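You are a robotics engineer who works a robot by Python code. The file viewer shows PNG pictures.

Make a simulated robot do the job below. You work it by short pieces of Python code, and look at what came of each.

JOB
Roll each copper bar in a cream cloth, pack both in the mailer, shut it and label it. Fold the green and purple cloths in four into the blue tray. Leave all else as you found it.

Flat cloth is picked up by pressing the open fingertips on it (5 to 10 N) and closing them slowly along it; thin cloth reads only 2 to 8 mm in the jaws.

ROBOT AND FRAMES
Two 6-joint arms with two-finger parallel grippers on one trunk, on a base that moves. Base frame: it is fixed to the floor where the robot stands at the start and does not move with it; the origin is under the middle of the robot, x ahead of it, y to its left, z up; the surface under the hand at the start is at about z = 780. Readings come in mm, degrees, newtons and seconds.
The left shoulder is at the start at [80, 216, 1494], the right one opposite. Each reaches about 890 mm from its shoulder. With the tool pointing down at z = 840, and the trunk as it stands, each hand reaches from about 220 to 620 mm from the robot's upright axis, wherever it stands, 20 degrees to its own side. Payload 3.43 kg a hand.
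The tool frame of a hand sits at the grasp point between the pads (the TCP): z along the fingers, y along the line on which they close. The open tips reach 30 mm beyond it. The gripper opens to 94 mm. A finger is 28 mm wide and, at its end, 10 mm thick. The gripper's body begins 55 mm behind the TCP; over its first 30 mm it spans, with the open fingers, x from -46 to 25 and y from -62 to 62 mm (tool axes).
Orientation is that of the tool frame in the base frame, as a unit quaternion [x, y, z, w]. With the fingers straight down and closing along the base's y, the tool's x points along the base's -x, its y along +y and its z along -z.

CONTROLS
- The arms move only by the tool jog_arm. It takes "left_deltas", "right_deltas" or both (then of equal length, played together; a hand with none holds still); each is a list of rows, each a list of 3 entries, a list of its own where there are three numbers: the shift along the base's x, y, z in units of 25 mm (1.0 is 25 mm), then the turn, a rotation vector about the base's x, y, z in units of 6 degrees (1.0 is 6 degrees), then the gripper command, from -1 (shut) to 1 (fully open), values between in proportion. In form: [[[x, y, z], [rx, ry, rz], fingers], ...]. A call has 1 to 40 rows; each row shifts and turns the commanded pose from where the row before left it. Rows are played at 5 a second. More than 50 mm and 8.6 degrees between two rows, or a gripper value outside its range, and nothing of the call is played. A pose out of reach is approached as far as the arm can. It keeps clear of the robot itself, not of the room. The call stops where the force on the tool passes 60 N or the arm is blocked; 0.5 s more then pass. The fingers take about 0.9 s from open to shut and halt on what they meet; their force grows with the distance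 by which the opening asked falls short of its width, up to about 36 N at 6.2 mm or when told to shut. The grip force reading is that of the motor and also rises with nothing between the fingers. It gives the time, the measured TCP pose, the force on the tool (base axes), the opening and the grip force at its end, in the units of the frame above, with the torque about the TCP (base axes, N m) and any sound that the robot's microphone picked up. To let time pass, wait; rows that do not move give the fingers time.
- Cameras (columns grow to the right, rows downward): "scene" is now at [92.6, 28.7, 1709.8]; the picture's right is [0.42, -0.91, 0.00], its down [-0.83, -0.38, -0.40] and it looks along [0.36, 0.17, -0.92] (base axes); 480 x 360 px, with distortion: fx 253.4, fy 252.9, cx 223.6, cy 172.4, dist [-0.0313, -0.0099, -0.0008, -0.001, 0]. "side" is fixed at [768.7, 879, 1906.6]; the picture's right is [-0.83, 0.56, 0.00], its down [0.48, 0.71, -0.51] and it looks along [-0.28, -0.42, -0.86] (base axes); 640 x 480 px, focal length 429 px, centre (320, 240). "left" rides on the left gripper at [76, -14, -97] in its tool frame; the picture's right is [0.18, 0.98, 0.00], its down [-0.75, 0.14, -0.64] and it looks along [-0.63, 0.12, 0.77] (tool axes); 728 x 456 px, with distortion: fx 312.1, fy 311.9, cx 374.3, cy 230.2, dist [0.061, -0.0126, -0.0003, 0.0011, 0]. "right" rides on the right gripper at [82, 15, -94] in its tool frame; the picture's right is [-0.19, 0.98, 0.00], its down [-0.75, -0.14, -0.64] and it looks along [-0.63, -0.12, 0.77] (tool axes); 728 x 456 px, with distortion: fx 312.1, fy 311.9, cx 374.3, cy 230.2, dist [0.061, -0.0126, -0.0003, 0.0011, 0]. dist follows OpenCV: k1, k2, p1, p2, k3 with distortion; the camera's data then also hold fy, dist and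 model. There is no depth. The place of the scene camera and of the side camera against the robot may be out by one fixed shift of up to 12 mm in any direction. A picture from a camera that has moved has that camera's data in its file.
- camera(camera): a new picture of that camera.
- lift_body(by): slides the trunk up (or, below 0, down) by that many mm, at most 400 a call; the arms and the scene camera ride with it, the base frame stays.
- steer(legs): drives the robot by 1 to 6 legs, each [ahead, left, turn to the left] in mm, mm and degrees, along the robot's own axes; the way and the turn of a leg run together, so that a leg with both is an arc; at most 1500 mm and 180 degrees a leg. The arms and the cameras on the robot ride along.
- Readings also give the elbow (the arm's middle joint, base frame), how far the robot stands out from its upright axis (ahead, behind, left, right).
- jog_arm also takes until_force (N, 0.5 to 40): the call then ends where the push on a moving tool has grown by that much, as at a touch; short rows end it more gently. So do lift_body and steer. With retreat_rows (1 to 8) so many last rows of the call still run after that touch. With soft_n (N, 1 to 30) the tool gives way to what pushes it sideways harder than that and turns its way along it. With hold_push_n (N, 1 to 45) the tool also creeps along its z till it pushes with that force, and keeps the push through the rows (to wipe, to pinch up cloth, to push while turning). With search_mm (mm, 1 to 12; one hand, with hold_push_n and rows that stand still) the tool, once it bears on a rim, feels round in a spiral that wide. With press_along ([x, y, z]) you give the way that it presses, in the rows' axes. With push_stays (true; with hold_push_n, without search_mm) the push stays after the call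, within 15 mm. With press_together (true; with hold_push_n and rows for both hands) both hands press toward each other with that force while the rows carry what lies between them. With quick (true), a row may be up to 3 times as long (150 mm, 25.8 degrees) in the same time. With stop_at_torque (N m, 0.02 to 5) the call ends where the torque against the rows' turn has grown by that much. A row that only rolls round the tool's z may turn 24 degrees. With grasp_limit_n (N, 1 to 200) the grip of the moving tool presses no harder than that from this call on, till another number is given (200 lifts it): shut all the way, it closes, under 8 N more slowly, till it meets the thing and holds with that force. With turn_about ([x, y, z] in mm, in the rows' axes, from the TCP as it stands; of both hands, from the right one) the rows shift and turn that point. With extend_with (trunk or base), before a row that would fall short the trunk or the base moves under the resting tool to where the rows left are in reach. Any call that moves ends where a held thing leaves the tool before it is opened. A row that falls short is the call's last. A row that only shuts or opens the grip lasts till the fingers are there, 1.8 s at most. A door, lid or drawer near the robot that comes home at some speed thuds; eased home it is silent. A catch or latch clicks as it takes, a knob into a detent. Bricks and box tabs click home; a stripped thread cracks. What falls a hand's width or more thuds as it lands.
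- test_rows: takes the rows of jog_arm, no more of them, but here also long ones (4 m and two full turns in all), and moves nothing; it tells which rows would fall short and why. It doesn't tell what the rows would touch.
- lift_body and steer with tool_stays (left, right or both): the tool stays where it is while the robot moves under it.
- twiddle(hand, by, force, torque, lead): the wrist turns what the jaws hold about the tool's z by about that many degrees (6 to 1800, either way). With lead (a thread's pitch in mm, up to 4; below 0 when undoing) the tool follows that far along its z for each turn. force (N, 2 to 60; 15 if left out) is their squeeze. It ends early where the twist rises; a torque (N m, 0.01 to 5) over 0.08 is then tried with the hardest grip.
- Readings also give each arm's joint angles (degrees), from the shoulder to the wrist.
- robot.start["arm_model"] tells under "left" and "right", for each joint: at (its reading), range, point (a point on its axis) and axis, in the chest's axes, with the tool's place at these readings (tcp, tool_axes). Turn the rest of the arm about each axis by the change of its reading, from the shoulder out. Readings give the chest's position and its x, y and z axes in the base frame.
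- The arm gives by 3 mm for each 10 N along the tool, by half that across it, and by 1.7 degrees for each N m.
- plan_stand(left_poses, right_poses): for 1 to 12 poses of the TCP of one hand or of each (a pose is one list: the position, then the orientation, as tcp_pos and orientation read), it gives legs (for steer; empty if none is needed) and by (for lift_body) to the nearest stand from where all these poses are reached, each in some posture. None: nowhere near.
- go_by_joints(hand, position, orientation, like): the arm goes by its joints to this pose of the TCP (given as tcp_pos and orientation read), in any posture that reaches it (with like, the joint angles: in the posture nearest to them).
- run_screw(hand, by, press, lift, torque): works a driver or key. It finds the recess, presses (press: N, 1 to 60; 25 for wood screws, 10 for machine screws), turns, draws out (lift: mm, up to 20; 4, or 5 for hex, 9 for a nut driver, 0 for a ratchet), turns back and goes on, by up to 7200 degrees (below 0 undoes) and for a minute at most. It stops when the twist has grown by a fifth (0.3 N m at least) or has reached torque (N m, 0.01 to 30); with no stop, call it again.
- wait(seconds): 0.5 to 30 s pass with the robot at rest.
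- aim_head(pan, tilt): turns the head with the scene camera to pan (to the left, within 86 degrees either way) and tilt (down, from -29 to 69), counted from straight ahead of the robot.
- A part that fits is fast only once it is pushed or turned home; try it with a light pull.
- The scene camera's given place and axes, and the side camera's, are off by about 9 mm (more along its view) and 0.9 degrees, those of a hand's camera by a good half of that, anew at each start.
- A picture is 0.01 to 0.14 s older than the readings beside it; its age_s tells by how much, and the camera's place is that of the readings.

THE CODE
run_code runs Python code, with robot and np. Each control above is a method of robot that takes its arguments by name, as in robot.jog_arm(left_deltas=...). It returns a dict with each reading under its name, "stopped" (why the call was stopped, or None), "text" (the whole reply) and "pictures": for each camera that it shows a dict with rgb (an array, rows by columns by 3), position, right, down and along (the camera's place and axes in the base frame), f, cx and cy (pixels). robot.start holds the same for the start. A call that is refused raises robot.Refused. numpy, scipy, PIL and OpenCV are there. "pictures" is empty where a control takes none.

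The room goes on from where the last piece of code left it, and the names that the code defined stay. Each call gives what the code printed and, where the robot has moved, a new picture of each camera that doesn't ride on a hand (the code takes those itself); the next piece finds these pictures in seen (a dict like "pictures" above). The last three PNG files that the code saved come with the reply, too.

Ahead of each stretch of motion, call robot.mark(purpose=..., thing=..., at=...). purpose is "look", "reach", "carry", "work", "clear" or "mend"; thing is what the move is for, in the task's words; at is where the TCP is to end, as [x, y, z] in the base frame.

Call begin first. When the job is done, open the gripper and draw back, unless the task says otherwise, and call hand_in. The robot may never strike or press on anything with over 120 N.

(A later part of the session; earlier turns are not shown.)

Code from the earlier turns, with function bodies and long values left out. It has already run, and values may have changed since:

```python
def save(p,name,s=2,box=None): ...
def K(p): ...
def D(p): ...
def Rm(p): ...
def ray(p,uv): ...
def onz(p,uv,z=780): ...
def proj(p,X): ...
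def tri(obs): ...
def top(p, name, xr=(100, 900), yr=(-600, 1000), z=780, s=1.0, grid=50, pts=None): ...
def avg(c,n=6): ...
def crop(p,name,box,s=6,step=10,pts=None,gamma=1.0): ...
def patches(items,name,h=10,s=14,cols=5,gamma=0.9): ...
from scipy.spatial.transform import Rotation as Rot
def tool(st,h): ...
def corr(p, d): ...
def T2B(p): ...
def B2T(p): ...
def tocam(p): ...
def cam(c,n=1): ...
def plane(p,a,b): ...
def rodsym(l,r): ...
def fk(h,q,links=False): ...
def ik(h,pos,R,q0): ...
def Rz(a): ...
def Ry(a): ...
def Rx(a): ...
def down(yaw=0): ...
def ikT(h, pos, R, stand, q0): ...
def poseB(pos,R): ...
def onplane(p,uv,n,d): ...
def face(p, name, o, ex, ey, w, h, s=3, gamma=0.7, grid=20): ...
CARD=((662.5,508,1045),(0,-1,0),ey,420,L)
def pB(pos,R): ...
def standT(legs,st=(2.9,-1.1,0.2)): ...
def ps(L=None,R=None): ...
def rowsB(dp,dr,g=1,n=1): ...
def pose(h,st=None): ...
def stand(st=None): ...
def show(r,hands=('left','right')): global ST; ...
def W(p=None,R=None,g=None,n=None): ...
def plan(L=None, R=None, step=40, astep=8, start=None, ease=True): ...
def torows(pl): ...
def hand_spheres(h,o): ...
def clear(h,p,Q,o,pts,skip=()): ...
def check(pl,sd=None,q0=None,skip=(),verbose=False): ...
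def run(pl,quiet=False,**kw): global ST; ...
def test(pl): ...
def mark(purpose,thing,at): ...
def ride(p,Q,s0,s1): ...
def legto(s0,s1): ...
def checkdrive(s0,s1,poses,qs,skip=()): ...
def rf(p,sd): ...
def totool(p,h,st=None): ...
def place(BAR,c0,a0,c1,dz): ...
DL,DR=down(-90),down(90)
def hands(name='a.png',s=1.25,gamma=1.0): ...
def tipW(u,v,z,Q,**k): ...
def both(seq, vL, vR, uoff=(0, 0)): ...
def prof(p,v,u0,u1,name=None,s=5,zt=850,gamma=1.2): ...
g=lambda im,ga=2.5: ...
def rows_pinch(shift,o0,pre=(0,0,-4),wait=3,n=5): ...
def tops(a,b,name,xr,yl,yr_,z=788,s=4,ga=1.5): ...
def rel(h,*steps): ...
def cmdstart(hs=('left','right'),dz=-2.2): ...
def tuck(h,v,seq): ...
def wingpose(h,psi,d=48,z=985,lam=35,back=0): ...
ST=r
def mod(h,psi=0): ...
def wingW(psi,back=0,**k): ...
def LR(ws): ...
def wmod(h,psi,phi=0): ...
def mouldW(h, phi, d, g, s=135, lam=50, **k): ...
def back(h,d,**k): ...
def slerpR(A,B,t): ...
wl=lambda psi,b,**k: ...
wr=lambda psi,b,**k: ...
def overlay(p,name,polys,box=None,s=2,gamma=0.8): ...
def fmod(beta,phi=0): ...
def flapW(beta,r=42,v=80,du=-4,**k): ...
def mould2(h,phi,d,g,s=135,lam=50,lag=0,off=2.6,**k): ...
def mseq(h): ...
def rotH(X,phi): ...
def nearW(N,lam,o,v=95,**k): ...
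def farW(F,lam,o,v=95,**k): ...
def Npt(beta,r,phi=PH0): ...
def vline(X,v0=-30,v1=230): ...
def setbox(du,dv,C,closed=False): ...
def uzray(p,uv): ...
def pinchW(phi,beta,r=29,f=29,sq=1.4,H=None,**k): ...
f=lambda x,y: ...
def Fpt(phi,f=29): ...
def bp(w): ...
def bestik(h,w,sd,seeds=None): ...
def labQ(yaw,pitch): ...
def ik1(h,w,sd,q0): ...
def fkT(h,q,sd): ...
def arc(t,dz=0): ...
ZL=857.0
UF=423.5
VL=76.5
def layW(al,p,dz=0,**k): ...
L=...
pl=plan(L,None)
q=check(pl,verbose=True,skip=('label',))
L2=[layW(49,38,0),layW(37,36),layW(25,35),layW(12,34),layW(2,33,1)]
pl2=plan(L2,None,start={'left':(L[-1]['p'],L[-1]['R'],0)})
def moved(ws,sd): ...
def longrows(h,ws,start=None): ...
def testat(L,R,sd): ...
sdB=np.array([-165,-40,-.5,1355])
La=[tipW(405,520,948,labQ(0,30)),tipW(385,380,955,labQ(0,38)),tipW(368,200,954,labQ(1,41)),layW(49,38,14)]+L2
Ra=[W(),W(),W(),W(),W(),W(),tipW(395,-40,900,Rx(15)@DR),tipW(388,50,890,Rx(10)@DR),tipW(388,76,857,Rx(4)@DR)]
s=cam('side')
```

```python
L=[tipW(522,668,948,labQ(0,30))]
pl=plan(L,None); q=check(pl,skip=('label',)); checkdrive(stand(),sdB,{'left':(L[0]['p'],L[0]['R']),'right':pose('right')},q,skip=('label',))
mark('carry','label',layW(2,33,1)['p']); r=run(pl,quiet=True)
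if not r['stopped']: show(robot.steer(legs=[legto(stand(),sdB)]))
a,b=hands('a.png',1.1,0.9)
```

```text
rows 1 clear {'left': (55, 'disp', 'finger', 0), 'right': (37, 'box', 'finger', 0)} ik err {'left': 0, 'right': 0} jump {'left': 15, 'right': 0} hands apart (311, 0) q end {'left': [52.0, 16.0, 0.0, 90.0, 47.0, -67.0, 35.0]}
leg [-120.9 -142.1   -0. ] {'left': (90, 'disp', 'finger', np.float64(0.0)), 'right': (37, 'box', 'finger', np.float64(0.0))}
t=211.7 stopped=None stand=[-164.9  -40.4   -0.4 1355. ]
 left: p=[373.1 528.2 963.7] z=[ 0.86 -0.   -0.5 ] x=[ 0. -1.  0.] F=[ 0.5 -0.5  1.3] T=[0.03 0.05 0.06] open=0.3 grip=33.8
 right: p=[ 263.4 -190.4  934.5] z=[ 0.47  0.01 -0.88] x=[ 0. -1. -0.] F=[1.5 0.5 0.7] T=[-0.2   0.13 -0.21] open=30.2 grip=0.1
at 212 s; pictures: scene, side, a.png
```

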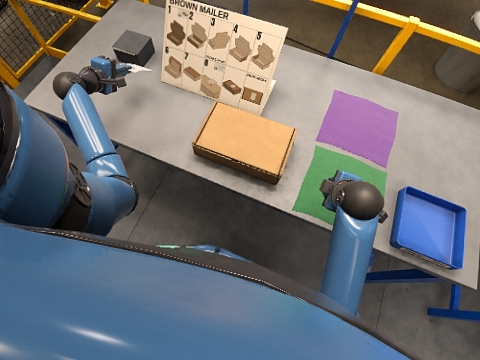

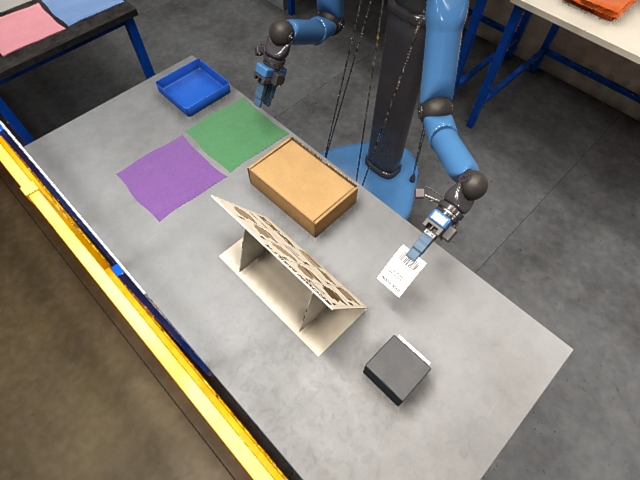

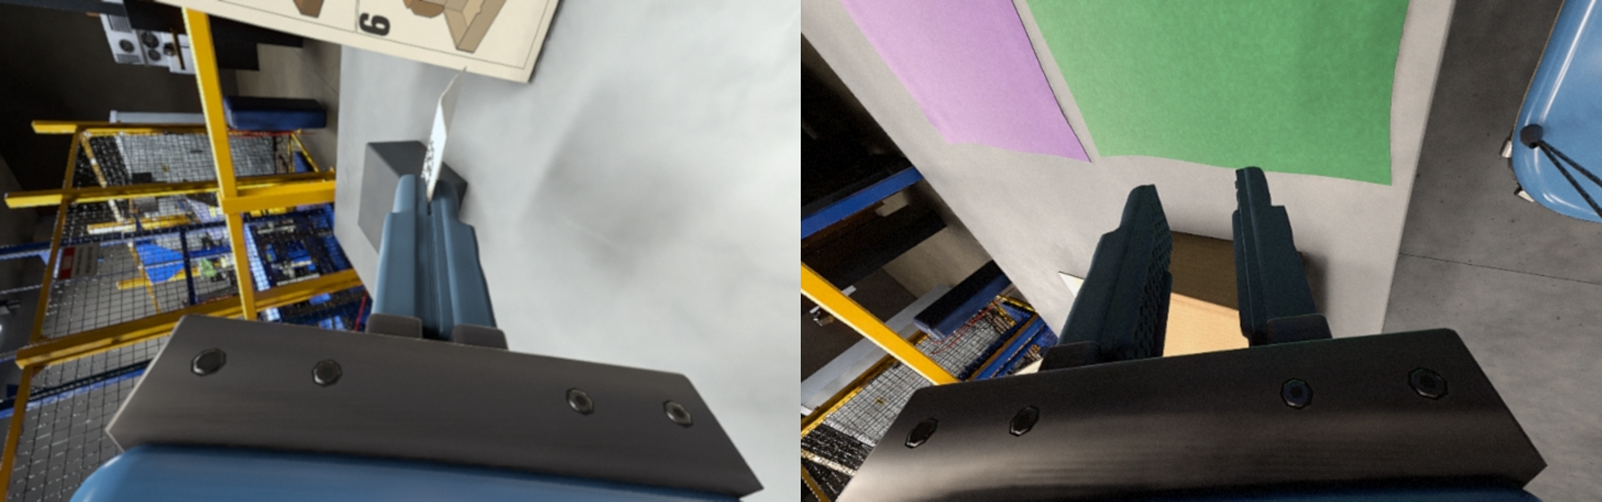

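```python
L=[tipW(385,380,956,labQ(0,36)),tipW(368,200,954,labQ(1,39)),layW(49,38,14)]
R=[tipW(340,-160,904,Rx(6)@Ry(-16)@DR),tipW(392,-115,896,Rx(12)@Ry(-4)@DR),tipW(400,-70,890,Rx(14)@DR,g=26)]
pl=plan(L,R,step=34); q=check(pl,skip=('label',)); t=robot.test_rows(**torows(pl))['text']; print(t)
if 'every row' in t:
    r=run(pl); a,b=hands('a.png',1.1,0.9); s=cam('side'); sc=cam('scene')
    tg=[[309.5,38.5,857],[423.5,40.3,857],[422.3,116.3,857],[308.3,114.5,857],[309.5,38.5,857]]
    overlay(s,'b.png',[tg],(240,110,380,240),s=7,gamma=1)
    overlay(a,'c.png',[tg],(300,0,620,300),s=3,gamma=1)
```

```text
rows 16 clear {'left': (73, 'box', 'finger', 16), 'right': (32, 'box', 'finger', 16)} ik err {'left': 0, 'right': 0} jump {'left': 7, 'right': 4} hands apart (83, 16) q end {'left': [-21.0, -11.0, 0.0, 124.0, -20.0, -65.0, 112.0], 'right': [-15.0, 26.0, 0.0, 84.0, 14.0, -106.0, -71.0]}
every row is in reach
t=215.2 stopped=None stand=[-164.7  -40.3   -0.4 1355. ]
 left: p=[335.   75.8 959.2] z=[ 0.79  0.02 -0.61] x=[ 0.01 -1.   -0.01] F=[-0.2  1.4  2.4] T=[-0.26  0.15 -0.17] open=0.3 grip=34.0
 right: p=[400.  -76.9 918.8] z=[ 0.    0.24 -0.97] x=[ 0.   -0.97 -0.24] F=[ 0.8  1.4 -0.5] T=[-0.26  0.12 -0.04] open=27.2 grip=0.1
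 left joints allow a turn about the tool's z of: [280.0, -60.0]
 right joints allow a turn about the tool's z of: [240.0, -100.0]
at 215 s; pictures: scene, side, a.png, b.png, c.png
```

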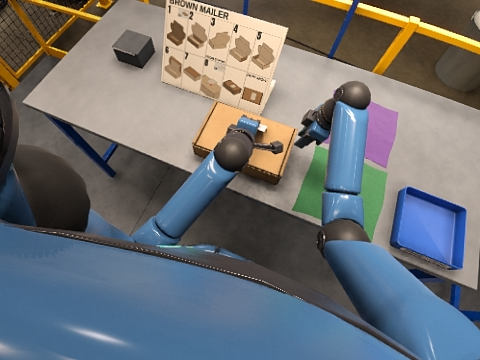

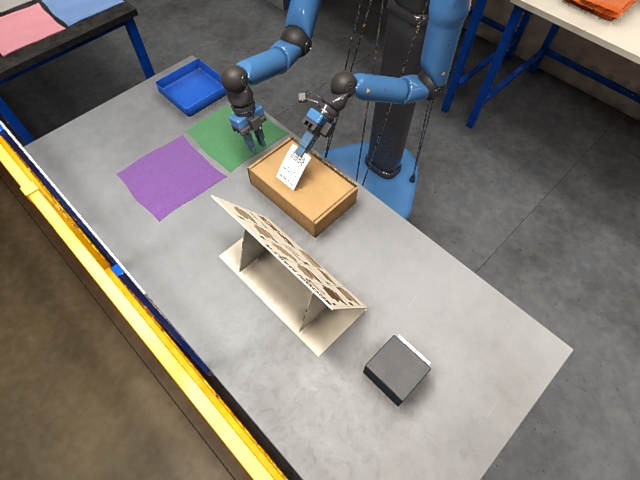

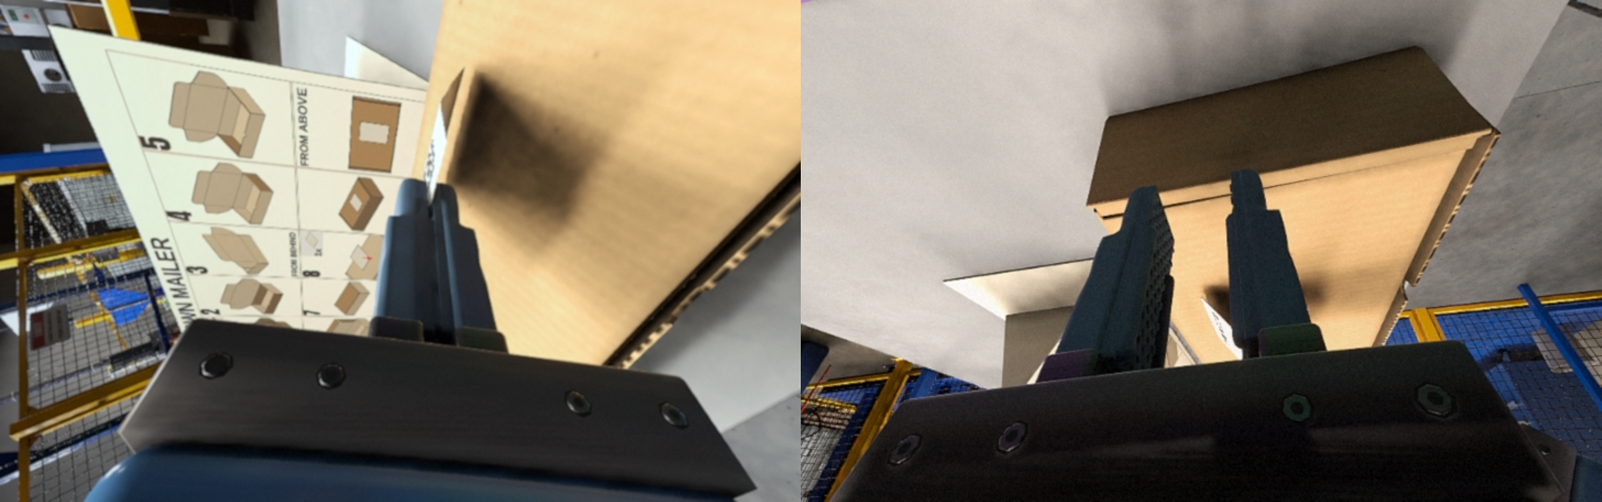

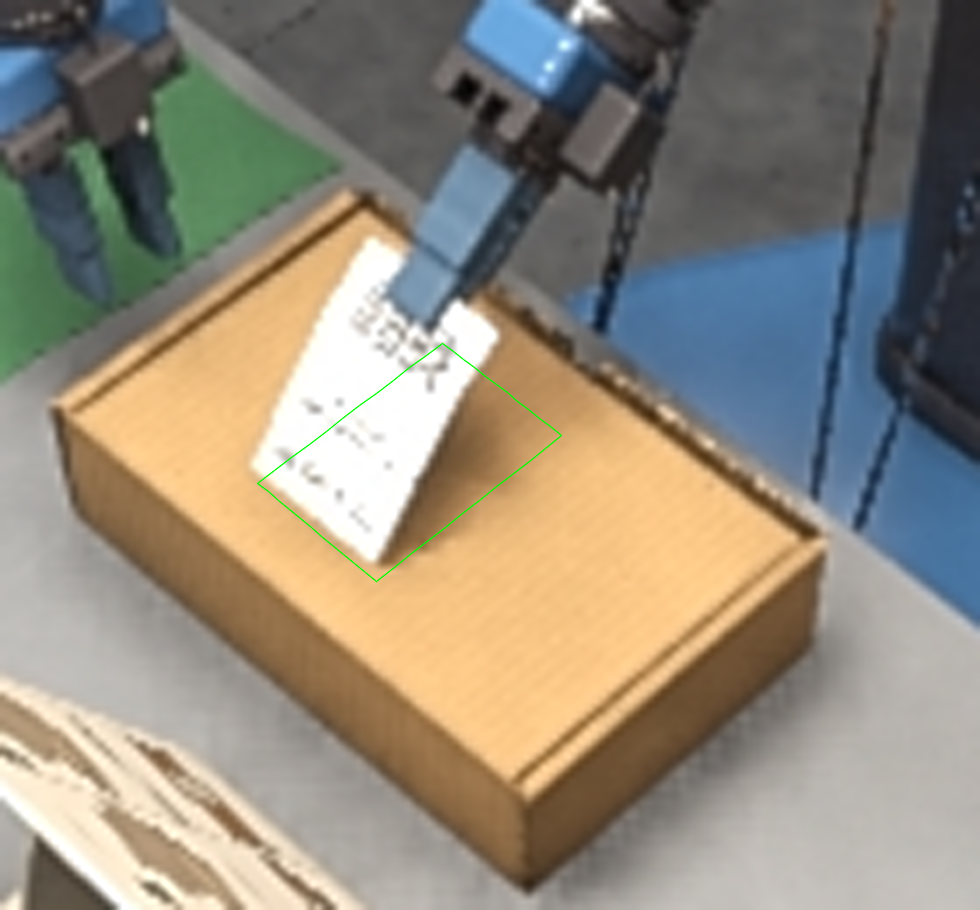

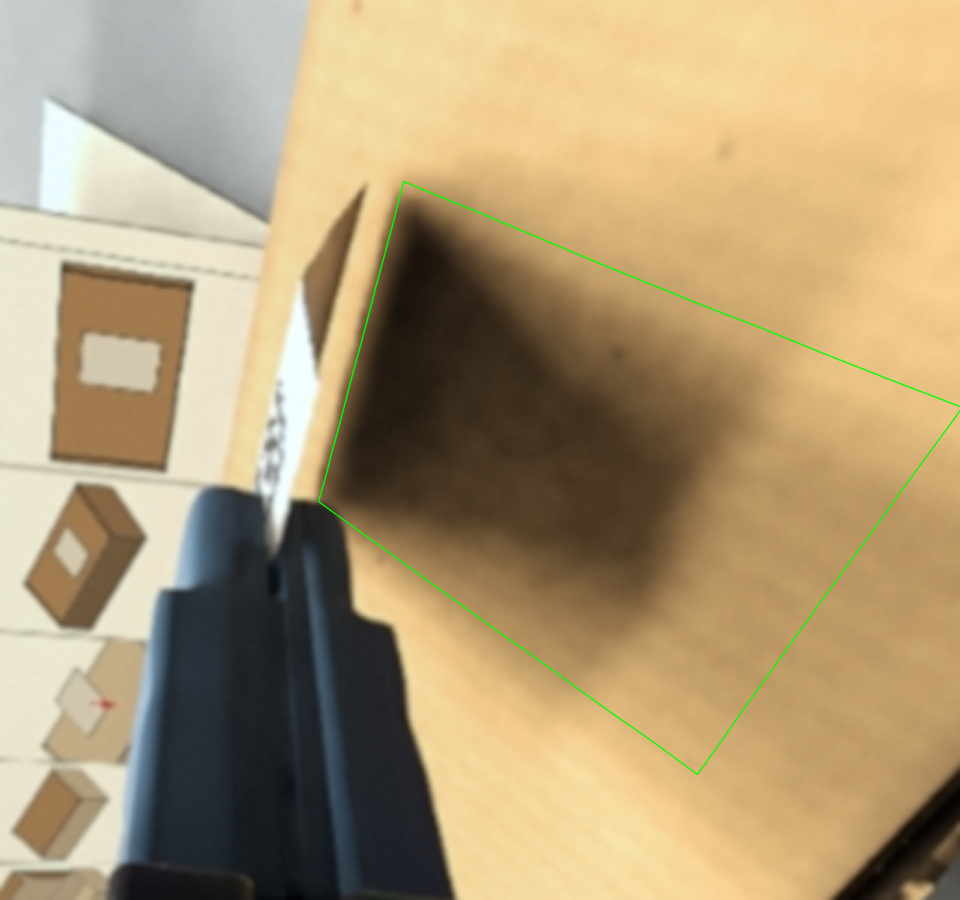

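```python
print(tri([(a,(367/3+300-.5,183/3-.5)),(s,(250/7+240-.5,466/7+110-.5)),(b,((1202-801)/1.1,296/1.1))]))
o_=np.array(CARD[0])+np.array(CARD[1])*320+np.array(CARD[2])*195
face(a,'a.png',o_,CARD[1],CARD[2],100,85,s=10,gamma=1,grid=10)
```

```text
(array([423.11,  39.64, 868.  ]), [array([ 0.8, -1.8]), array([ 0.7, -0.1]), array([-2.1,  0.4])])
at 215 s; pictures: a.png
```

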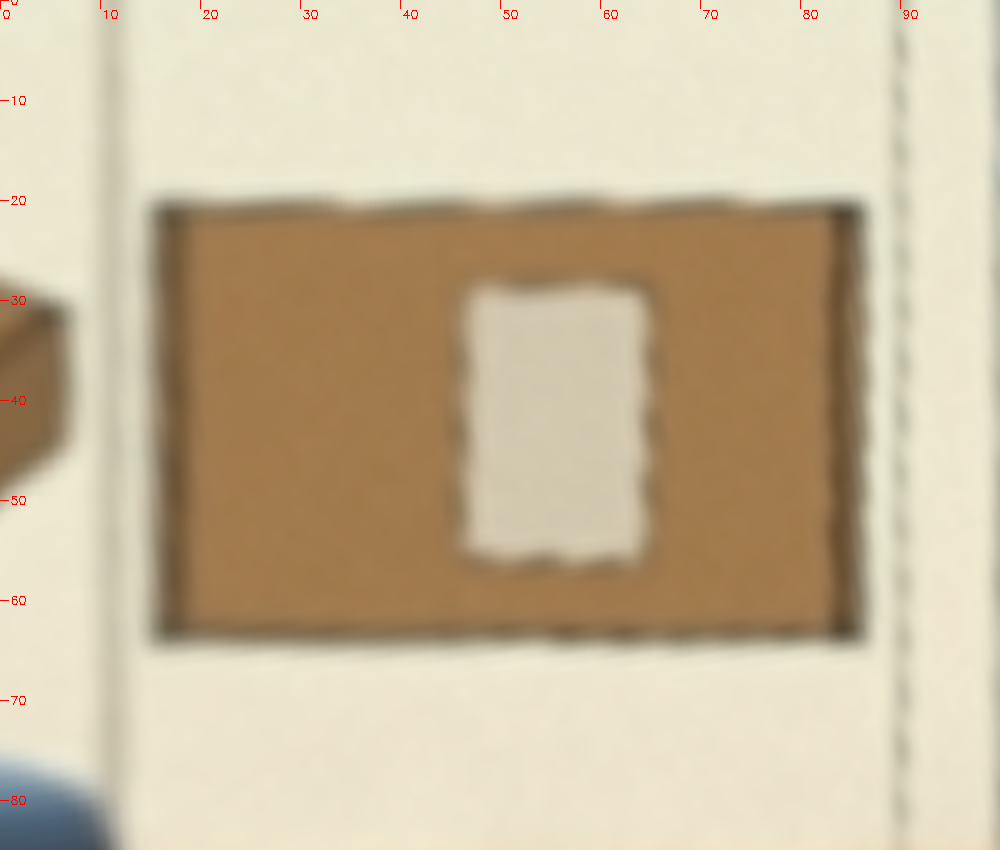

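```python
L=[layW(49,38,2,n=1.5),layW(37,36,1.5,n=1.3),layW(25,34,1,n=1.3),layW(12,32,.5,n=1.3),layW(3,31,.5,n=1.3)]
pl=plan(L,None); q=check(pl,skip=('label',)); r=run(pl); a,b=hands('a.png',1.1,0.9); s=cam('side')
overlay(s,'b.png',[tg],(240,110,380,240),s=7,gamma=1)
overlay(a,'c.png',[tg],(300,0,620,300),s=3,gamma=1)
```

```text
rows 9 clear {'left': (4, 'box', 'finger', 9), 'right': (31, 'box', 'finger', 0)} ik err {'left': 0, 'right': 0} jump {'left': 4, 'right': 0} hands apart (81, 2) q end {'left': [-25.0, -19.0, 0.0, 114.0, -34.0, -44.0, 129.0]}
t=218.0 stopped=None stand=[-164.5  -39.9   -0.4 1355. ]
 left: p=[304.5  76.3 887.2] z=[ 0.86  0.02 -0.52] x=[ 0.02 -1.   -0.  ] F=[2.  0.7 1.1] T=[-0.03  0.06  0.1 ] open=0.3 grip=34.2
 left joints allow a turn about the tool's z of: [300.0, -40.0]
at 219 s; pictures: scene, side, a.png, b.png, c.png
```

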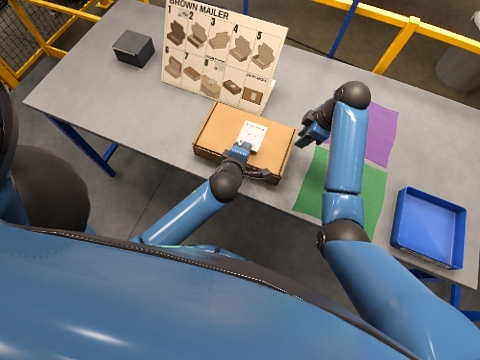

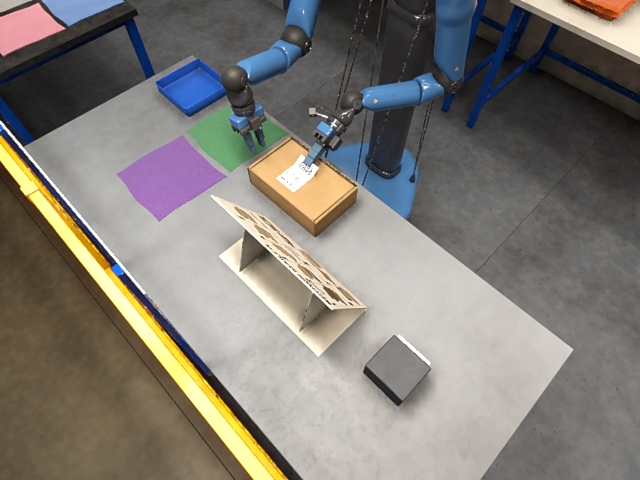

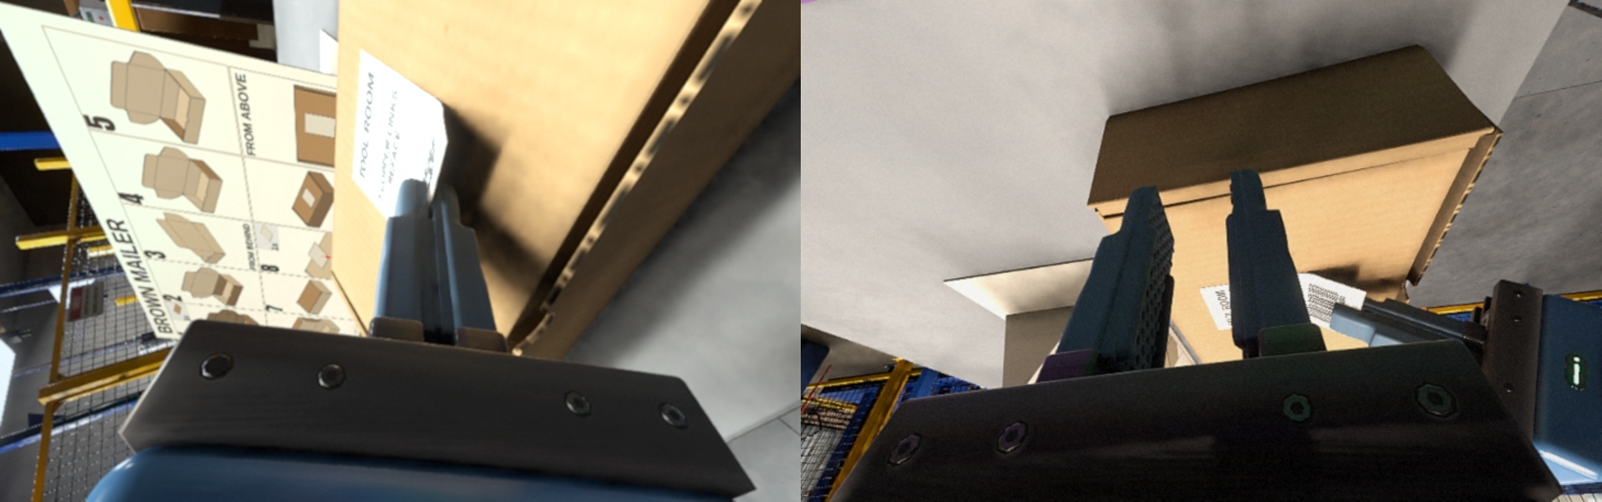

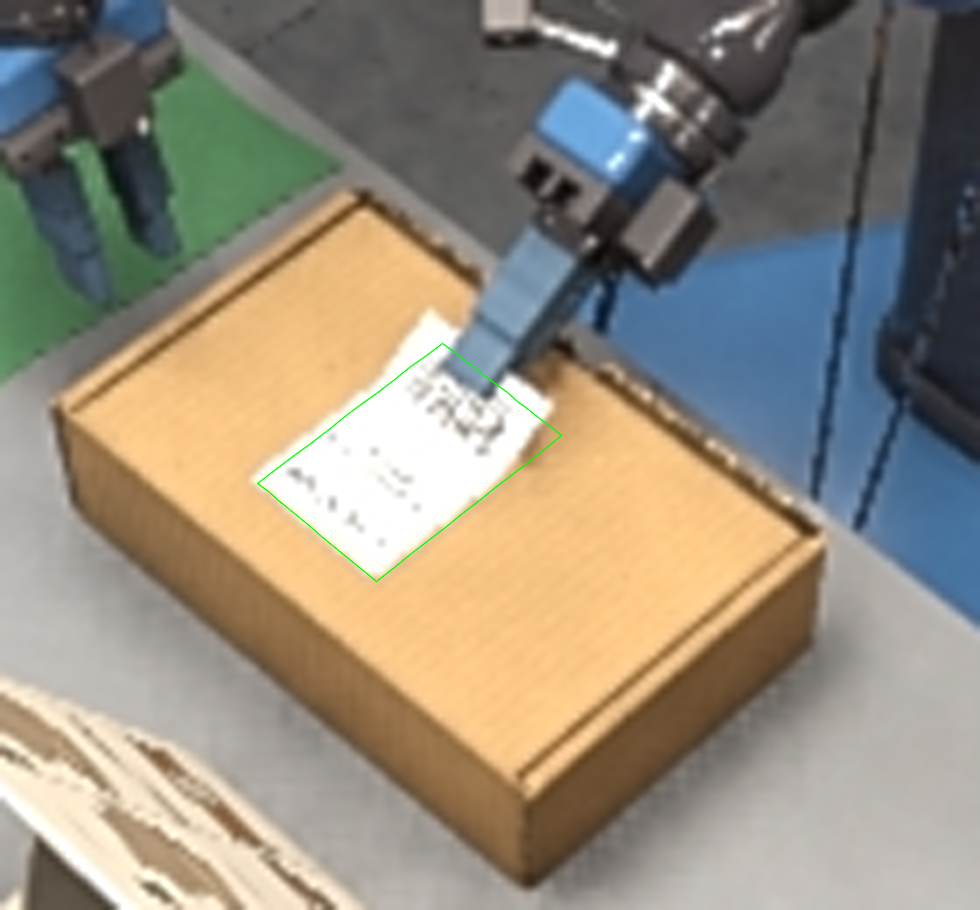

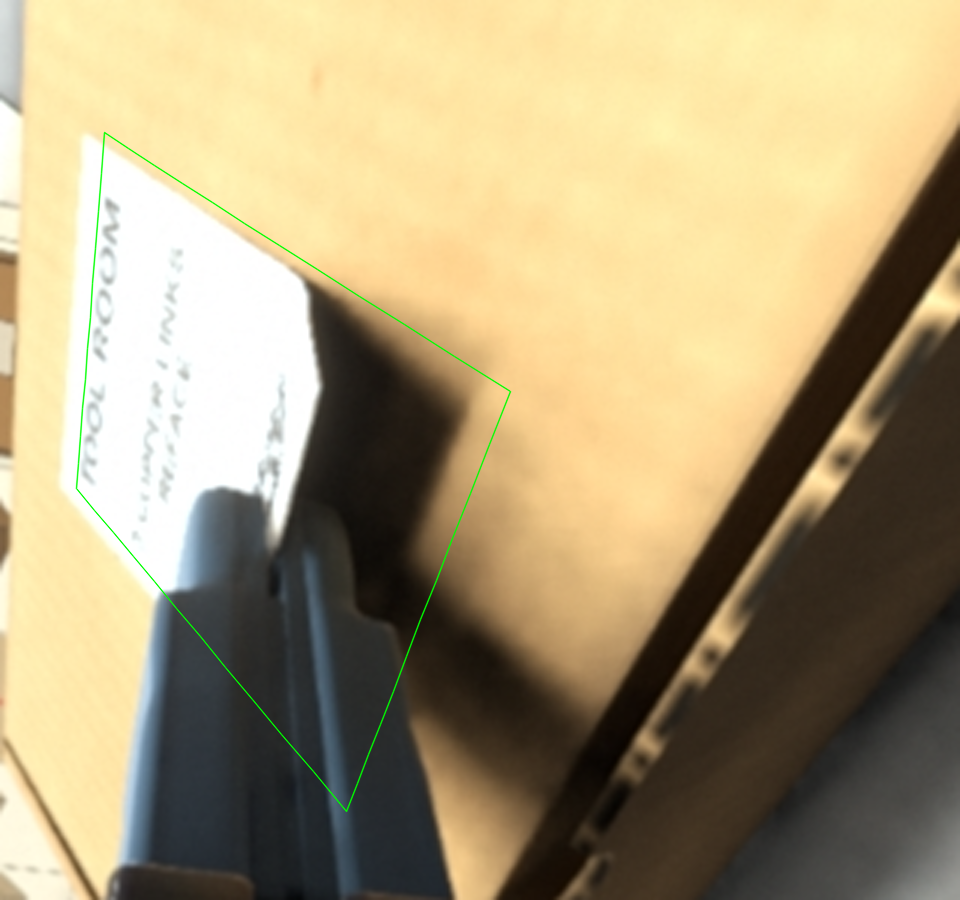

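```python
QR=Rz(1)@DR
R=[tipW(393,15,884,Rx(7)@QR),tipW(387,70,874,QR),tipW(386.5,77,862.5,QR,n=1.5)]
pl=plan(None,R,step=30); q=check(pl,skip=('label',)); t=robot.test_rows(**torows(pl))['text']; print(t)
if 'every row' in t:
    mark('work','label',R[-1]['p']); r=run(pl,quiet=True)
    g=26/47-1
    r=robot.jog_arm(right_deltas=[[[0,0,-2/25],[0,0,0],g]]+[[[0,0,0],[0,0,0],g]]*4,hold_push_n=8,push_stays=True); show(r)
    a,b=hands('a.png',1.1,0.9)
```

```text
rows 9 clear {'left': (4, 'box', 'finger', 0), 'right': (2, 'box', 'finger', 9)} ik err {'left': 0, 'right': 0} jump {'left': 0, 'right': 7} hands apart (29, 9) q end {'right': [-36.0, 39.0, 0.0, 57.0, 0.0, -96.0, -56.0]}
every row is in reach
t=224.9 stopped=None stand=[-165.1  -40.4   -0.4 1355. ]
 left: p=[303.9  76.1 886.7] z=[ 0.85  0.02 -0.52] x=[ 0.02 -1.   -0.01] F=[ 2.5  0.2 -2.6] T=[-0.06 -0.07 -0.06] open=0.3 grip=33.9
 right: p=[386.4  77.3 890.5] z=[ 0.01  0.   -1.  ] x=[ 0.02 -1.   -0.  ] F=[0.4 1.7 6.1] T=[-0.48  0.05 -0.08] open=26.9 grip=0.1
 left_mean force: [3.91, 1.7, -2.54]
 right_mean force: [-1.21, -0.12, 9.09]
 right_still pressing with: 8
 right joints allow a turn about the tool's z of: [220.0, -110.0]
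at 225 s; pictures: scene, side, a.png
```

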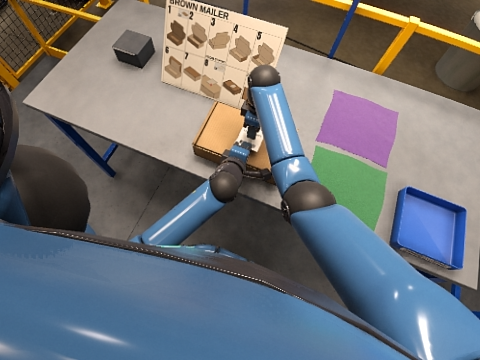

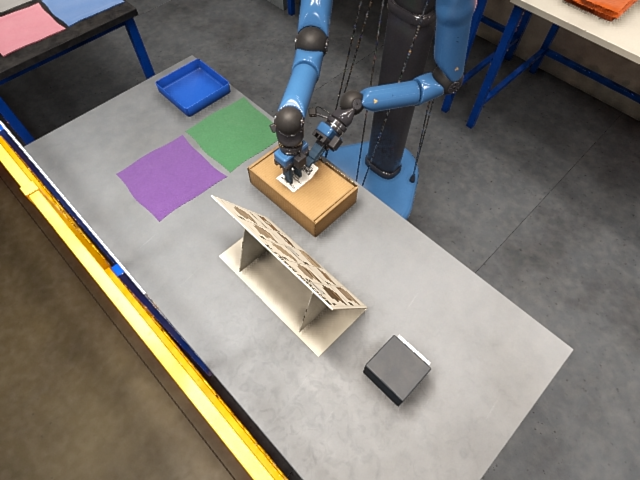

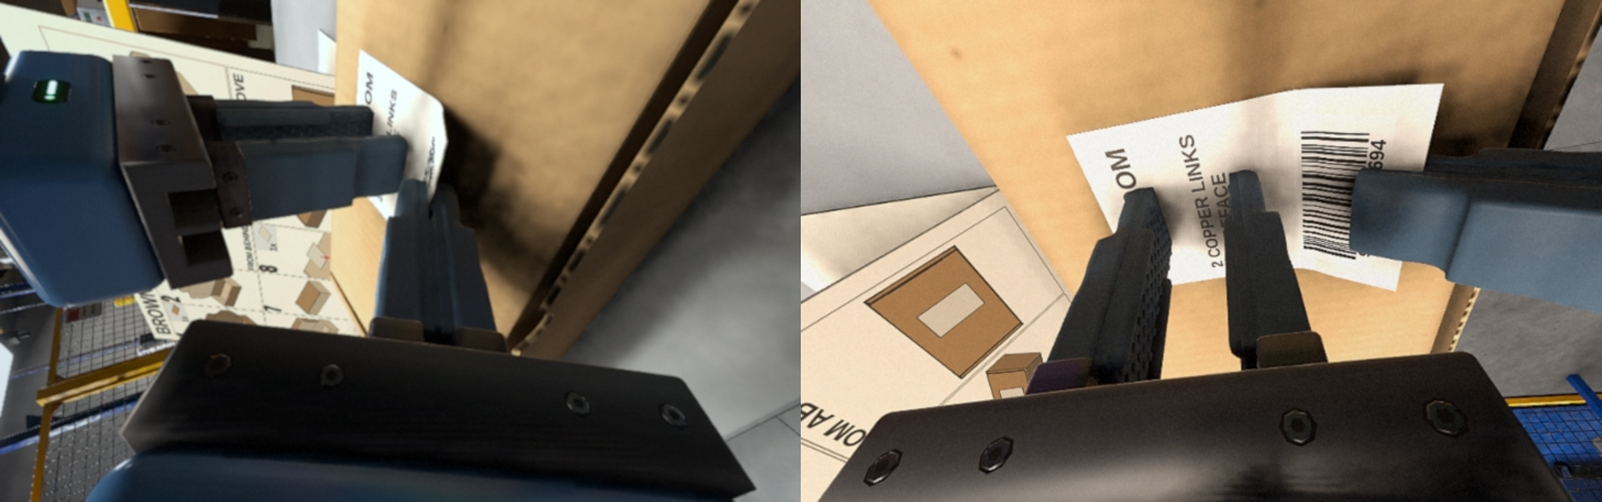

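```python
def D(az): return Rz(az-90)@DL
def pair(c,az,half,lean=0,out=0,z=781.4,**k):
    # two hands on a line through c; az = direction from the right hand to the left; lean>0 = wrists toward the side that is 'ahead' of the pair
    res={}
    for h,sg in (('left',1),('right',-1)):
        Q=Rz(az-90)@Ry(lean)@Rx(-sg*out)@(DL if sg>0 else DR)
        p=np.array([c[0],c[1],z])+sg*half*np.array([np.cos(np.radians(az)),np.sin(np.radians(az)),0])
        res[h]=tipW(*p,Q,**k)
    return res
def axisdist(pts,sd):
    f=np.linspace(0,1,8)[:,None]; X=pts[3]+(pts[5]-pts[3])*f; return np.linalg.norm(X[:,:2]-sd[:2],axis=1).min()
def evalpair(P,sd,verbose=False):
    cs={}; bad=0; info=[]
    for h,sg in (('left',1),('right',-1)):
        w=P[h]; sh=Rz(sd[2])[:2,:2]@[80,sg*216]+sd[:2]; wr=w['p']-205*w['R'][:,2]
        az=np.degrees(np.arctan2(*(wr[:2]-sh)[::-1]))-sd[2]; caz=np.degrees(np.arctan2(w['R'][1,0],w['R'][0,0]))-sd[2]
        q7=(sg*(az-caz)+180)%360-180
        best=None
        for s7 in (q7,-q7):
            q,e,pts=ikT(h,w['p'],w['R'],sd,[sg*az,0,0,90,0,-80,s7])
            if best is None or e<best[1]: best=(q,e,pts)
            if e<.5: break
        q,e,pts=best; b,c,r=clear(h,w['p'],w['R'],10,pts,('label',)); cs[h]=(c,r); ad=axisdist(pts,np.array(sd))
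        bad+=e+max(0,182-ad); info.append((q.round(0).astype(int).tolist(),round(e,1),int(ad),b[:2]))
    d=(np.linalg.norm(cs['left'][0][:,None]-cs['right'][0][None],axis=2)-cs['left'][1][:,None]-cs['right'][1][None]).min()
    if verbose: print('   ',info,'apart',int(d))
    return bad,d
KEY={'g1':pair((350,-263),180,100),'g1up':pair((370,-215),180,100,z=918),'g1dn':pair((360,-335),180,100,lean=-35,z=790),
     'g2':pair((355,-280),90,48,out=7),'g2up':pair((355,-330),90,48,out=7,lean=-10,z=965),'tr0':pair((275,-540),90,48,out=7,lean=-10,z=920),'tr1':pair((380,-540),90,48,out=7,lean=20,z=795),
     'tr0b':pair((395,-540),90,48,out=7,lean=0,z=920),'tr1b':pair((290,-540),90,48,out=7,lean=-20,z=795),
     'p1':pair((626,-261),90,100),'p1up':pair((600,-261),90,100,z=920,lean=-10)}
for sd in ([-40,-400,0,1480],[20,-360,0,1480],[20,-360,0,1400]):
    print(sd)
    for k,P in KEY.items(): print(k,end=''); evalpair(P,np.array(sd,float),True)
```

```text
[-40, -400, 0, 1480]
g1    [([-21, -18, 0, 95, 0, -77, 21], np.float64(0.0), 230, (83, 'table')), ([-41, 43, 0, 12, 0, -51, -139], np.float64(23.0), 289, (83, 'table'))] apart 79
g1up    [([-8, -20, 0, 121, 0, -101, 8], np.float64(0.0), 224, (157, 'box')), ([-43, 45, 0, 33, 0, -79, -137], np.float64(0.0), 288, (157, 'box'))] apart 62
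g1dn    [([-52, 6, 0, 65, -21, -99, 54], np.float64(0.0), 194, (8, 'tray')), ([-21, 21, 0, 46, 34, -58, -172], np.float64(18.1), 279, (14, 'tray'))] apart 35
g2    [([-3, -4, 0, 82, 7, -78, -88], np.float64(0.0), 233, (65, 'box')), ([-39, 12, 0, 63, 6, -71, -52], np.float64(0.0), 220, (55, 'tray'))] apart 21
g2up    [([-14, -10, 0, 121, 4, -99, -75], np.float64(0.0), 228, (204, 'tray')), ([-37, 0, 0, 111, 0, -98, -53], np.float64(0.0), 220, (149, 'tray'))] apart 21
tr0    [([-55, -2, 0, 105, -4, -91, -36], np.float64(0.0), 189, (95, 'tray')), ([0, -26, 0, 125, 7, -89, -90], np.float64(0.0), 215, (95, 'tray'))] apart 21
tr1    [([-34, 41, 0, 13, 18, -68, -64], np.float64(2.0), 309, (-6, 'tray')), ([0, 14, 0, 60, 7, -94, -90], np.float64(0.0), 297, (-6, 'tray'))] apart 21
tr0b    [([-38, 15, 0, 83, 6, -95, -51], np.float64(0.0), 227, (97, 'tray')), ([0, 0, 0, 103, 7, -103, -89], np.float64(0.0), 245, (97, 'tray'))] apart 21
tr1b    [([-59, -2, 0, 80, -15, -62, -27], np.float64(0.0), 180, (-6, 'tray')), ([0, -26, 0, 100, 9, -54, -95], np.float64(0.0), 215, (-6, 'tray'))] apart 21
p1    [([2, 44, 0, 12, 0, -48, -92], np.float64(51.3), 424, (83, 'table')), ([-23, 46, 0, 12, 0, -45, -67], np.float64(85.3), 356, (83, 'table'))] apart 100
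p1up    [([3, 28, 0, 64, 0, -82, -93], np.float64(0.0), 359, (159, 'card8')), ([-26, 42, 0, 39, -5, -72, -63], np.float64(0.0), 336, (196, 'tray'))] apart 100
[20, -360, 0, 1480]
g1    [([-38, -23, 0, 98, 0, -75, 38], np.float64(0.0), 218, (83, 'table')), ([-42, 25, 0, 43, 0, -68, -138], np.float64(0.0), 238, (83, 'table'))] apart 70
g1up    [([-23, -28, 0, 126, 0, -99, 23], np.float64(0.0), 229, (157, 'box')), ([-44, 27, 0, 66, 0, -93, -136], np.float64(0.0), 234, (157, 'box'))] apart 58
g1dn    [([-64, 6, 0, 64, -15, -102, 65], np.float64(0.0), 166, (8, 'tray')), ([-18, 7, 0, 64, 34, -64, -172], np.float64(14.3), 247, (14, 'tray'))] apart 18
g2    [([-13, -12, 0, 90, 7, -76, -79], np.float64(0.0), 228, (65, 'box')), ([-41, -1, 0, 78, 6, -73, -51], np.float64(0.0), 215, (55, 'tray'))] apart 21
g2up    [([-27, -17, 0, 127, 2, -98, -63], np.float64(0.0), 228, (204, 'tray')), ([-38, -12, 0, 122, -1, -98, -53], np.float64(0.0), 219, (149, 'tray'))] apart 21
tr0    [([-67, -1, 0, 104, -6, -92, -24], np.float64(0.0), 157, (95, 'tray')), ([17, -35, 0, 130, 10, -87, -107], np.float64(0.0), 183, (95, 'tray'))] apart 21
tr1    [([-42, 29, 0, 36, 19, -76, -54], np.float64(0.0), 248, (-6, 'tray')), ([6, 4, 0, 73, 5, -98, -95], np.float64(0.0), 263, (-6, 'tray'))] apart 21
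tr0b    [([-47, 13, 0, 87, 5, -95, -42], np.float64(0.0), 205, (97, 'tray')), ([8, -9, 0, 112, 7, -104, -96], np.float64(0.0), 221, (97, 'tray'))] apart 21
tr1b    [([-71, 0, 0, 78, -18, -65, -15], np.float64(0.0), 146, (-6, 'tray')), ([20, -33, 0, 103, 17, -55, -119], np.float64(0.0), 175, (-6, 'tray'))] apart 21
p1    [([-2, 42, 0, 12, 0, -52, -88], np.float64(14.2), 407, (83, 'table')), ([-22, 44, 0, 12, 0, -50, -68], np.float64(39.8), 354, (83, 'table'))] apart 100
p1up    [([-2, 17, 0, 81, 0, -88, -88], np.float64(0.0), 304, (159, 'card8')), ([-25, 25, 0, 68, -4, -85, -65], np.float64(0.0), 284, (196, 'tray'))] apart 100
[20, -360, 0, 1400]
g1    [([-38, -26, 0, 115, 0, -89, 38], np.float64(0.0), 219, (83, 'table')), ([-42, 19, 0, 68, 0, -87, -138], np.float64(0.0), 225, (83, 'table'))] apart 54
g1up    [([-23, -25, 0, 139, 0, -114, 23], np.float64(0.0), 229, (157, 'box')), ([-44, 28, 0, 79, 0, -107, -136], np.float64(0.0), 236, (157, 'box'))] apart 56
g1dn    [([-64, 1, 0, 85, -17, -115, 60], np.float64(10.2), 168, (8, 'tray')), ([-16, 4, 0, 82, 34, -77, -169], np.float64(0.0), 242, (14, 'tray'))] apart -15
g2    [([-13, -15, 0, 107, 7, -90, -77], np.float64(0.0), 228, (65, 'box')), ([-41, -3, 0, 96, 5, -88, -49], np.float64(0.0), 216, (55, 'tray'))] apart 21
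g2up    [([-27, -12, 0, 138, 2, -114, -63], np.float64(0.0), 228, (204, 'tray')), ([-38, -6, 0, 133, -1, -114, -53], np.float64(0.0), 218, (149, 'tray'))] apart 21
tr0    [([-67, 1, 0, 115, -7, -106, -26], np.float64(0.0), 157, (95, 'tray')), ([17, -34, 0, 143, 10, -102, -105], np.float64(0.0), 183, (95, 'tray'))] apart 21
tr1    [([-42, 22, 0, 64, 19, -96, -47], np.float64(0.0), 230, (-6, 'tray')), ([6, 1, 0, 91, 5, -113, -94], np.float64(0.0), 252, (-6, 'tray'))] apart 21
tr0b    [([-47, 15, 0, 99, 5, -108, -41], np.float64(0.0), 206, (97, 'tray')), ([8, -8, 0, 125, 8, -115, -94], np.float64(11.2), 224, (97, 'tray'))] apart 21
tr1b    [([-71, -3, 0, 96, -17, -79, -19], np.float64(0.0), 147, (-6, 'tray')), ([20, -38, 0, 121, 15, -67, -115], np.float64(0.0), 174, (-6, 'tray'))] apart 21
p1    [([-2, 32, 0, 48, 0, -80, -88], np.float64(0.0), 365, (83, 'table')), ([-22, 50, 0, 12, 0, -62, -68], np.float64(1.5), 373, (83, 'table'))] apart 100
p1up    [([-2, 19, 0, 93, 0, -102, -88], np.float64(0.0), 311, (159, 'card8')), ([-25, 26, 0, 81, -4, -98, -66], np.float64(0.0), 287, (196, 'tray'))] apart 100
at 225 s; pictures: none, as the robot has not moved
```

```python
KEY={'g1':pair((350,-263),180,98),'g1up':pair((355,-245),180,98,z=912,lean=-5),'g1dn':pair((355,-350),180,98,lean=-12,z=790),
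     'g2':pair((355,-300),90,48,out=7),'g2up':pair((385,-340),90,48,out=7,lean=-12,z=950),'trtop':pair((402,-540),90,48,out=7,lean=-12,z=950),'tr1':pair((283,-540),90,48,out=7,lean=-12,z=793)}
import time,itertools
t0=time.time(); res=[]
for u,v,hd,zt in itertools.product((-50,-25,0),(-370,-400,-430),(0,-8),(1440,1465,1490)):
    sd=np.array([u,v,hd,zt],float); tot=0; dm=1e9
    for k,P in KEY.items():
        bad,d=evalpair(P,sd); tot+=bad; dm=min(dm,d)
        if tot>25: break
    res.append((round(tot,1),round(dm),u,v,hd,zt))
    if time.time()-t0>100: break
res.sort(); print(len(res),time.time()-t0); print(*res[:14],sep='\n')
```

```text
54 7.515129804611206
(np.float64(0.0), 12, -50, -370, 0, 1440)
(np.float64(0.0), 21, -25, -400, 0, 1440)
(np.float64(0.0), 21, 0, -430, 0, 1440)
(np.float64(1.0), 15, -25, -370, -8, 1440)
(np.float64(1.1), 21, 0, -400, -8, 1440)
(np.float64(2.6), 15, 0, -370, -8, 1440)
(np.float64(4.1), 12, -25, -370, 0, 1440)
(np.float64(4.3), 21, 0, -370, -8, 1465)
(np.float64(4.4), 21, -25, -370, 0, 1465)
(np.float64(6.4), 21, -50, -400, 0, 1440)
(np.float64(7.3), 21, -50, -370, 0, 1465)
(np.float64(7.3), 21, -25, -400, 0, 1465)
(np.float64(7.3), 21, 0, -400, 0, 1440)
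(np.float64(7.4), 21, -25, -430, 0, 1440)
at 225 s; pictures: none, as the robot has not moved
```

```python
C1=np.array([-25,-405,0,1440.])
for k,P in KEY.items(): print(k,end=''); evalpair(P,C1,True)
seq=[pair((400,-280),90,130,z=900),pair((380,-263),135,110,z=860)]+[KEY[k] for k in ('g1','g1up','g1dn')]+[pair((355,-330),135,80,z=830)]+[KEY[k] for k in ('g2','g2up','trtop','tr1')]
pre=[W((330,200,980),Rz(90)@Ry(-35)@DR)]
Lw=[moved([x['left']],C1)[0] for x in seq]; Rw=[moved([x['right']],C1)[0] for x in seq]
Lw=[W((300,200,900),Ry(-25)@Rz(-90)@DL)]+Lw; Rw=[W((400,-100,900),DR)]+Rw
print(robot.test_rows(left_deltas=longrows('left',Lw),right_deltas=longrows('right',Rw))['text'])
```

```text
g1    [([-20, -22, 0, 105, 0, -83, 20], np.float64(0.0), 230, (83, 'table')), ([-42, 40, 0, 25, 0, -65, -138], np.float64(0.0), 275, (83, 'table'))] apart 72
g1up    [([-21, -22, 0, 128, -5, -109, 19], np.float64(0.0), 230, (184, 'box')), ([-42, 30, 0, 67, 4, -93, -138], np.float64(0.0), 250, (184, 'box'))] apart 48
g1dn    [([-46, -10, 0, 96, -8, -95, 46], np.float64(0.0), 207, (44, 'tray')), ([-29, 18, 0, 63, 11, -75, -153], np.float64(0.0), 253, (45, 'tray'))] apart 24
g2    [([-6, -8, 0, 93, 7, -85, -84], np.float64(0.0), 227, (83, 'box')), ([-39, 6, 0, 78, 6, -80, -52], np.float64(0.0), 217, (55, 'tray'))] apart 21
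g2up    [([-15, -8, 0, 123, 4, -102, -75], np.float64(0.0), 229, (186, 'tray')), ([-36, 1, 0, 114, -1, -101, -55], np.float64(0.0), 222, (131, 'tray'))] apart 21
trtop    [([-43, 10, 0, 103, -3, -99, -49], np.float64(0.0), 213, (125, 'tray')), ([-1, -6, 0, 122, 7, -103, -88], np.float64(0.0), 228, (125, 'tray'))] apart 21
tr1    [([-57, -4, 0, 91, -6, -74, -33], np.float64(0.0), 185, (-6, 'tray')), ([-1, -27, 0, 109, 7, -70, -91], np.float64(0.0), 217, (-6, 'tray'))] apart 21
left hand would fall short: row 1, 2, 3, 4, 5, 6, 7, 8, 9, 10, 11 (row 1: joint 6 at its end (1 is at the shoulder); short by 5.0 mm and 5.0 degrees; another posture of the arm reaches the last pose; with extend_with the robot looks for a place from which the rows are in reach)
at 228 s; pictures: scene, side
```

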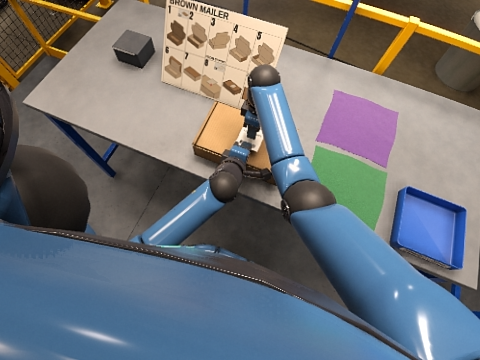

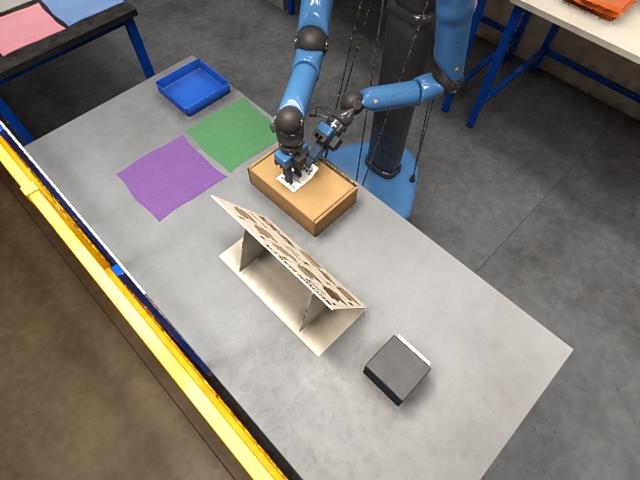

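```python
seq=[pair((350,-263),180,110,z=830)]+[KEY[k] for k in ('g1','g1up','g1dn')]+[pair((355,-330),135,80,z=830)]+[KEY[k] for k in ('g2','g2up','trtop','tr1')]
Lw=[W((230,150,880),Ry(-25)@D(240))]+[moved([x['left']],C1)[0] for x in seq]; Rw=[W((400,0,900),DR)]+[moved([x['right']],C1)[0] for x in seq]
print(robot.test_rows(left_deltas=longrows('left',Lw),right_deltas=longrows('right',Rw))['text'])
```

```text
every row is in reach
at 230 s; pictures: scene, side
```

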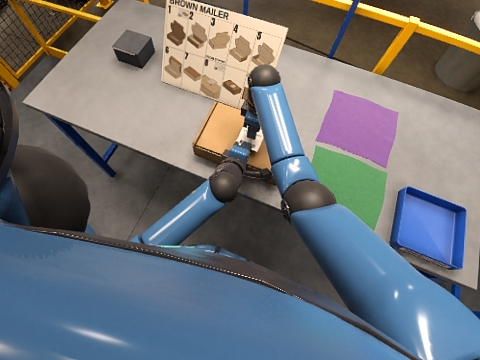

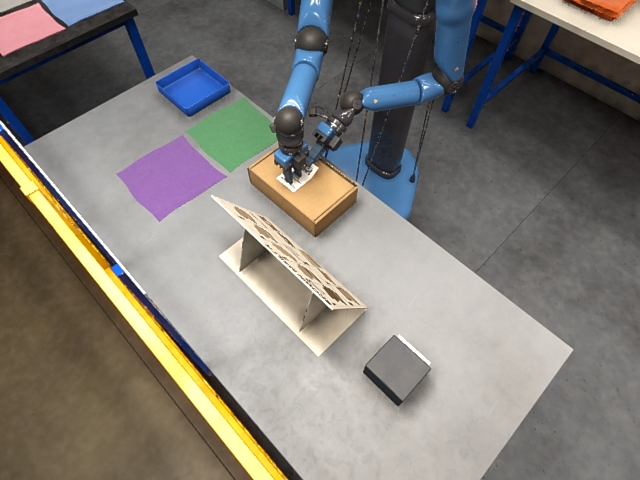

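```python
pL,QL=pose('left')
L1=[W(pL+[0,0,2.5],QL,g=8,n=1),W(n=2)]
pl=plan(L1,None,ease=False); mark('clear','label',[130,100,850]); r=run(pl,quiet=True); print(r['left_opening'],r['right_contact_force'])
Qe=Ry(-8)@D(180)
L=[W(pL+[0,0,3]-14*QL[:,2],QL,n=1.5),W(pL-45*QL[:,2],QL,g=12,n=1.5),tipW(235,85,885,slerpR(QL,Qe,.3),g=24),tipW(175,96,862,slerpR(QL,Qe,.68),g=30),tipW(135,102,830,Qe)]
pl=plan(L,None); q=check(pl,skip=('label',)); t=robot.test_rows(**torows(pl))['text']; print(t)
if 'every row' in t:
    r=run(pl); b=cam('right'); save(b['rgb'],'a.png',1.6)
```

```text
8.5 [-1.0, 1.0, 8.1]
rows 18 clear {'left': (3, 'box', 'finger', 0), 'right': (-1, 'box', 'finger', 0)} ik err {'left': 0, 'right': 0} jump {'left': 13, 'right': 0} hands apart (26, 0) q end {'left': [-21.0, -24.0, 0.0, 130.0, -3.0, -99.0, 21.0]}
every row is in reach
t=236.6 stopped=None stand=[-165.9  -40.5   -0.4 1355.1]
 left: p=[130.4 102.3 859.6] z=[ 0.14  0.01 -0.99] x=[-0.99  0.01 -0.14] F=[ 0.5 -3.2  3.1] T=[0.39 0.02 0.01] open=29.5 grip=0.1
 right_still pressing with: 8
 left joints allow a turn about the tool's z of: [190.0, -150.0]
at 237 s; pictures: scene, side, a.png
```

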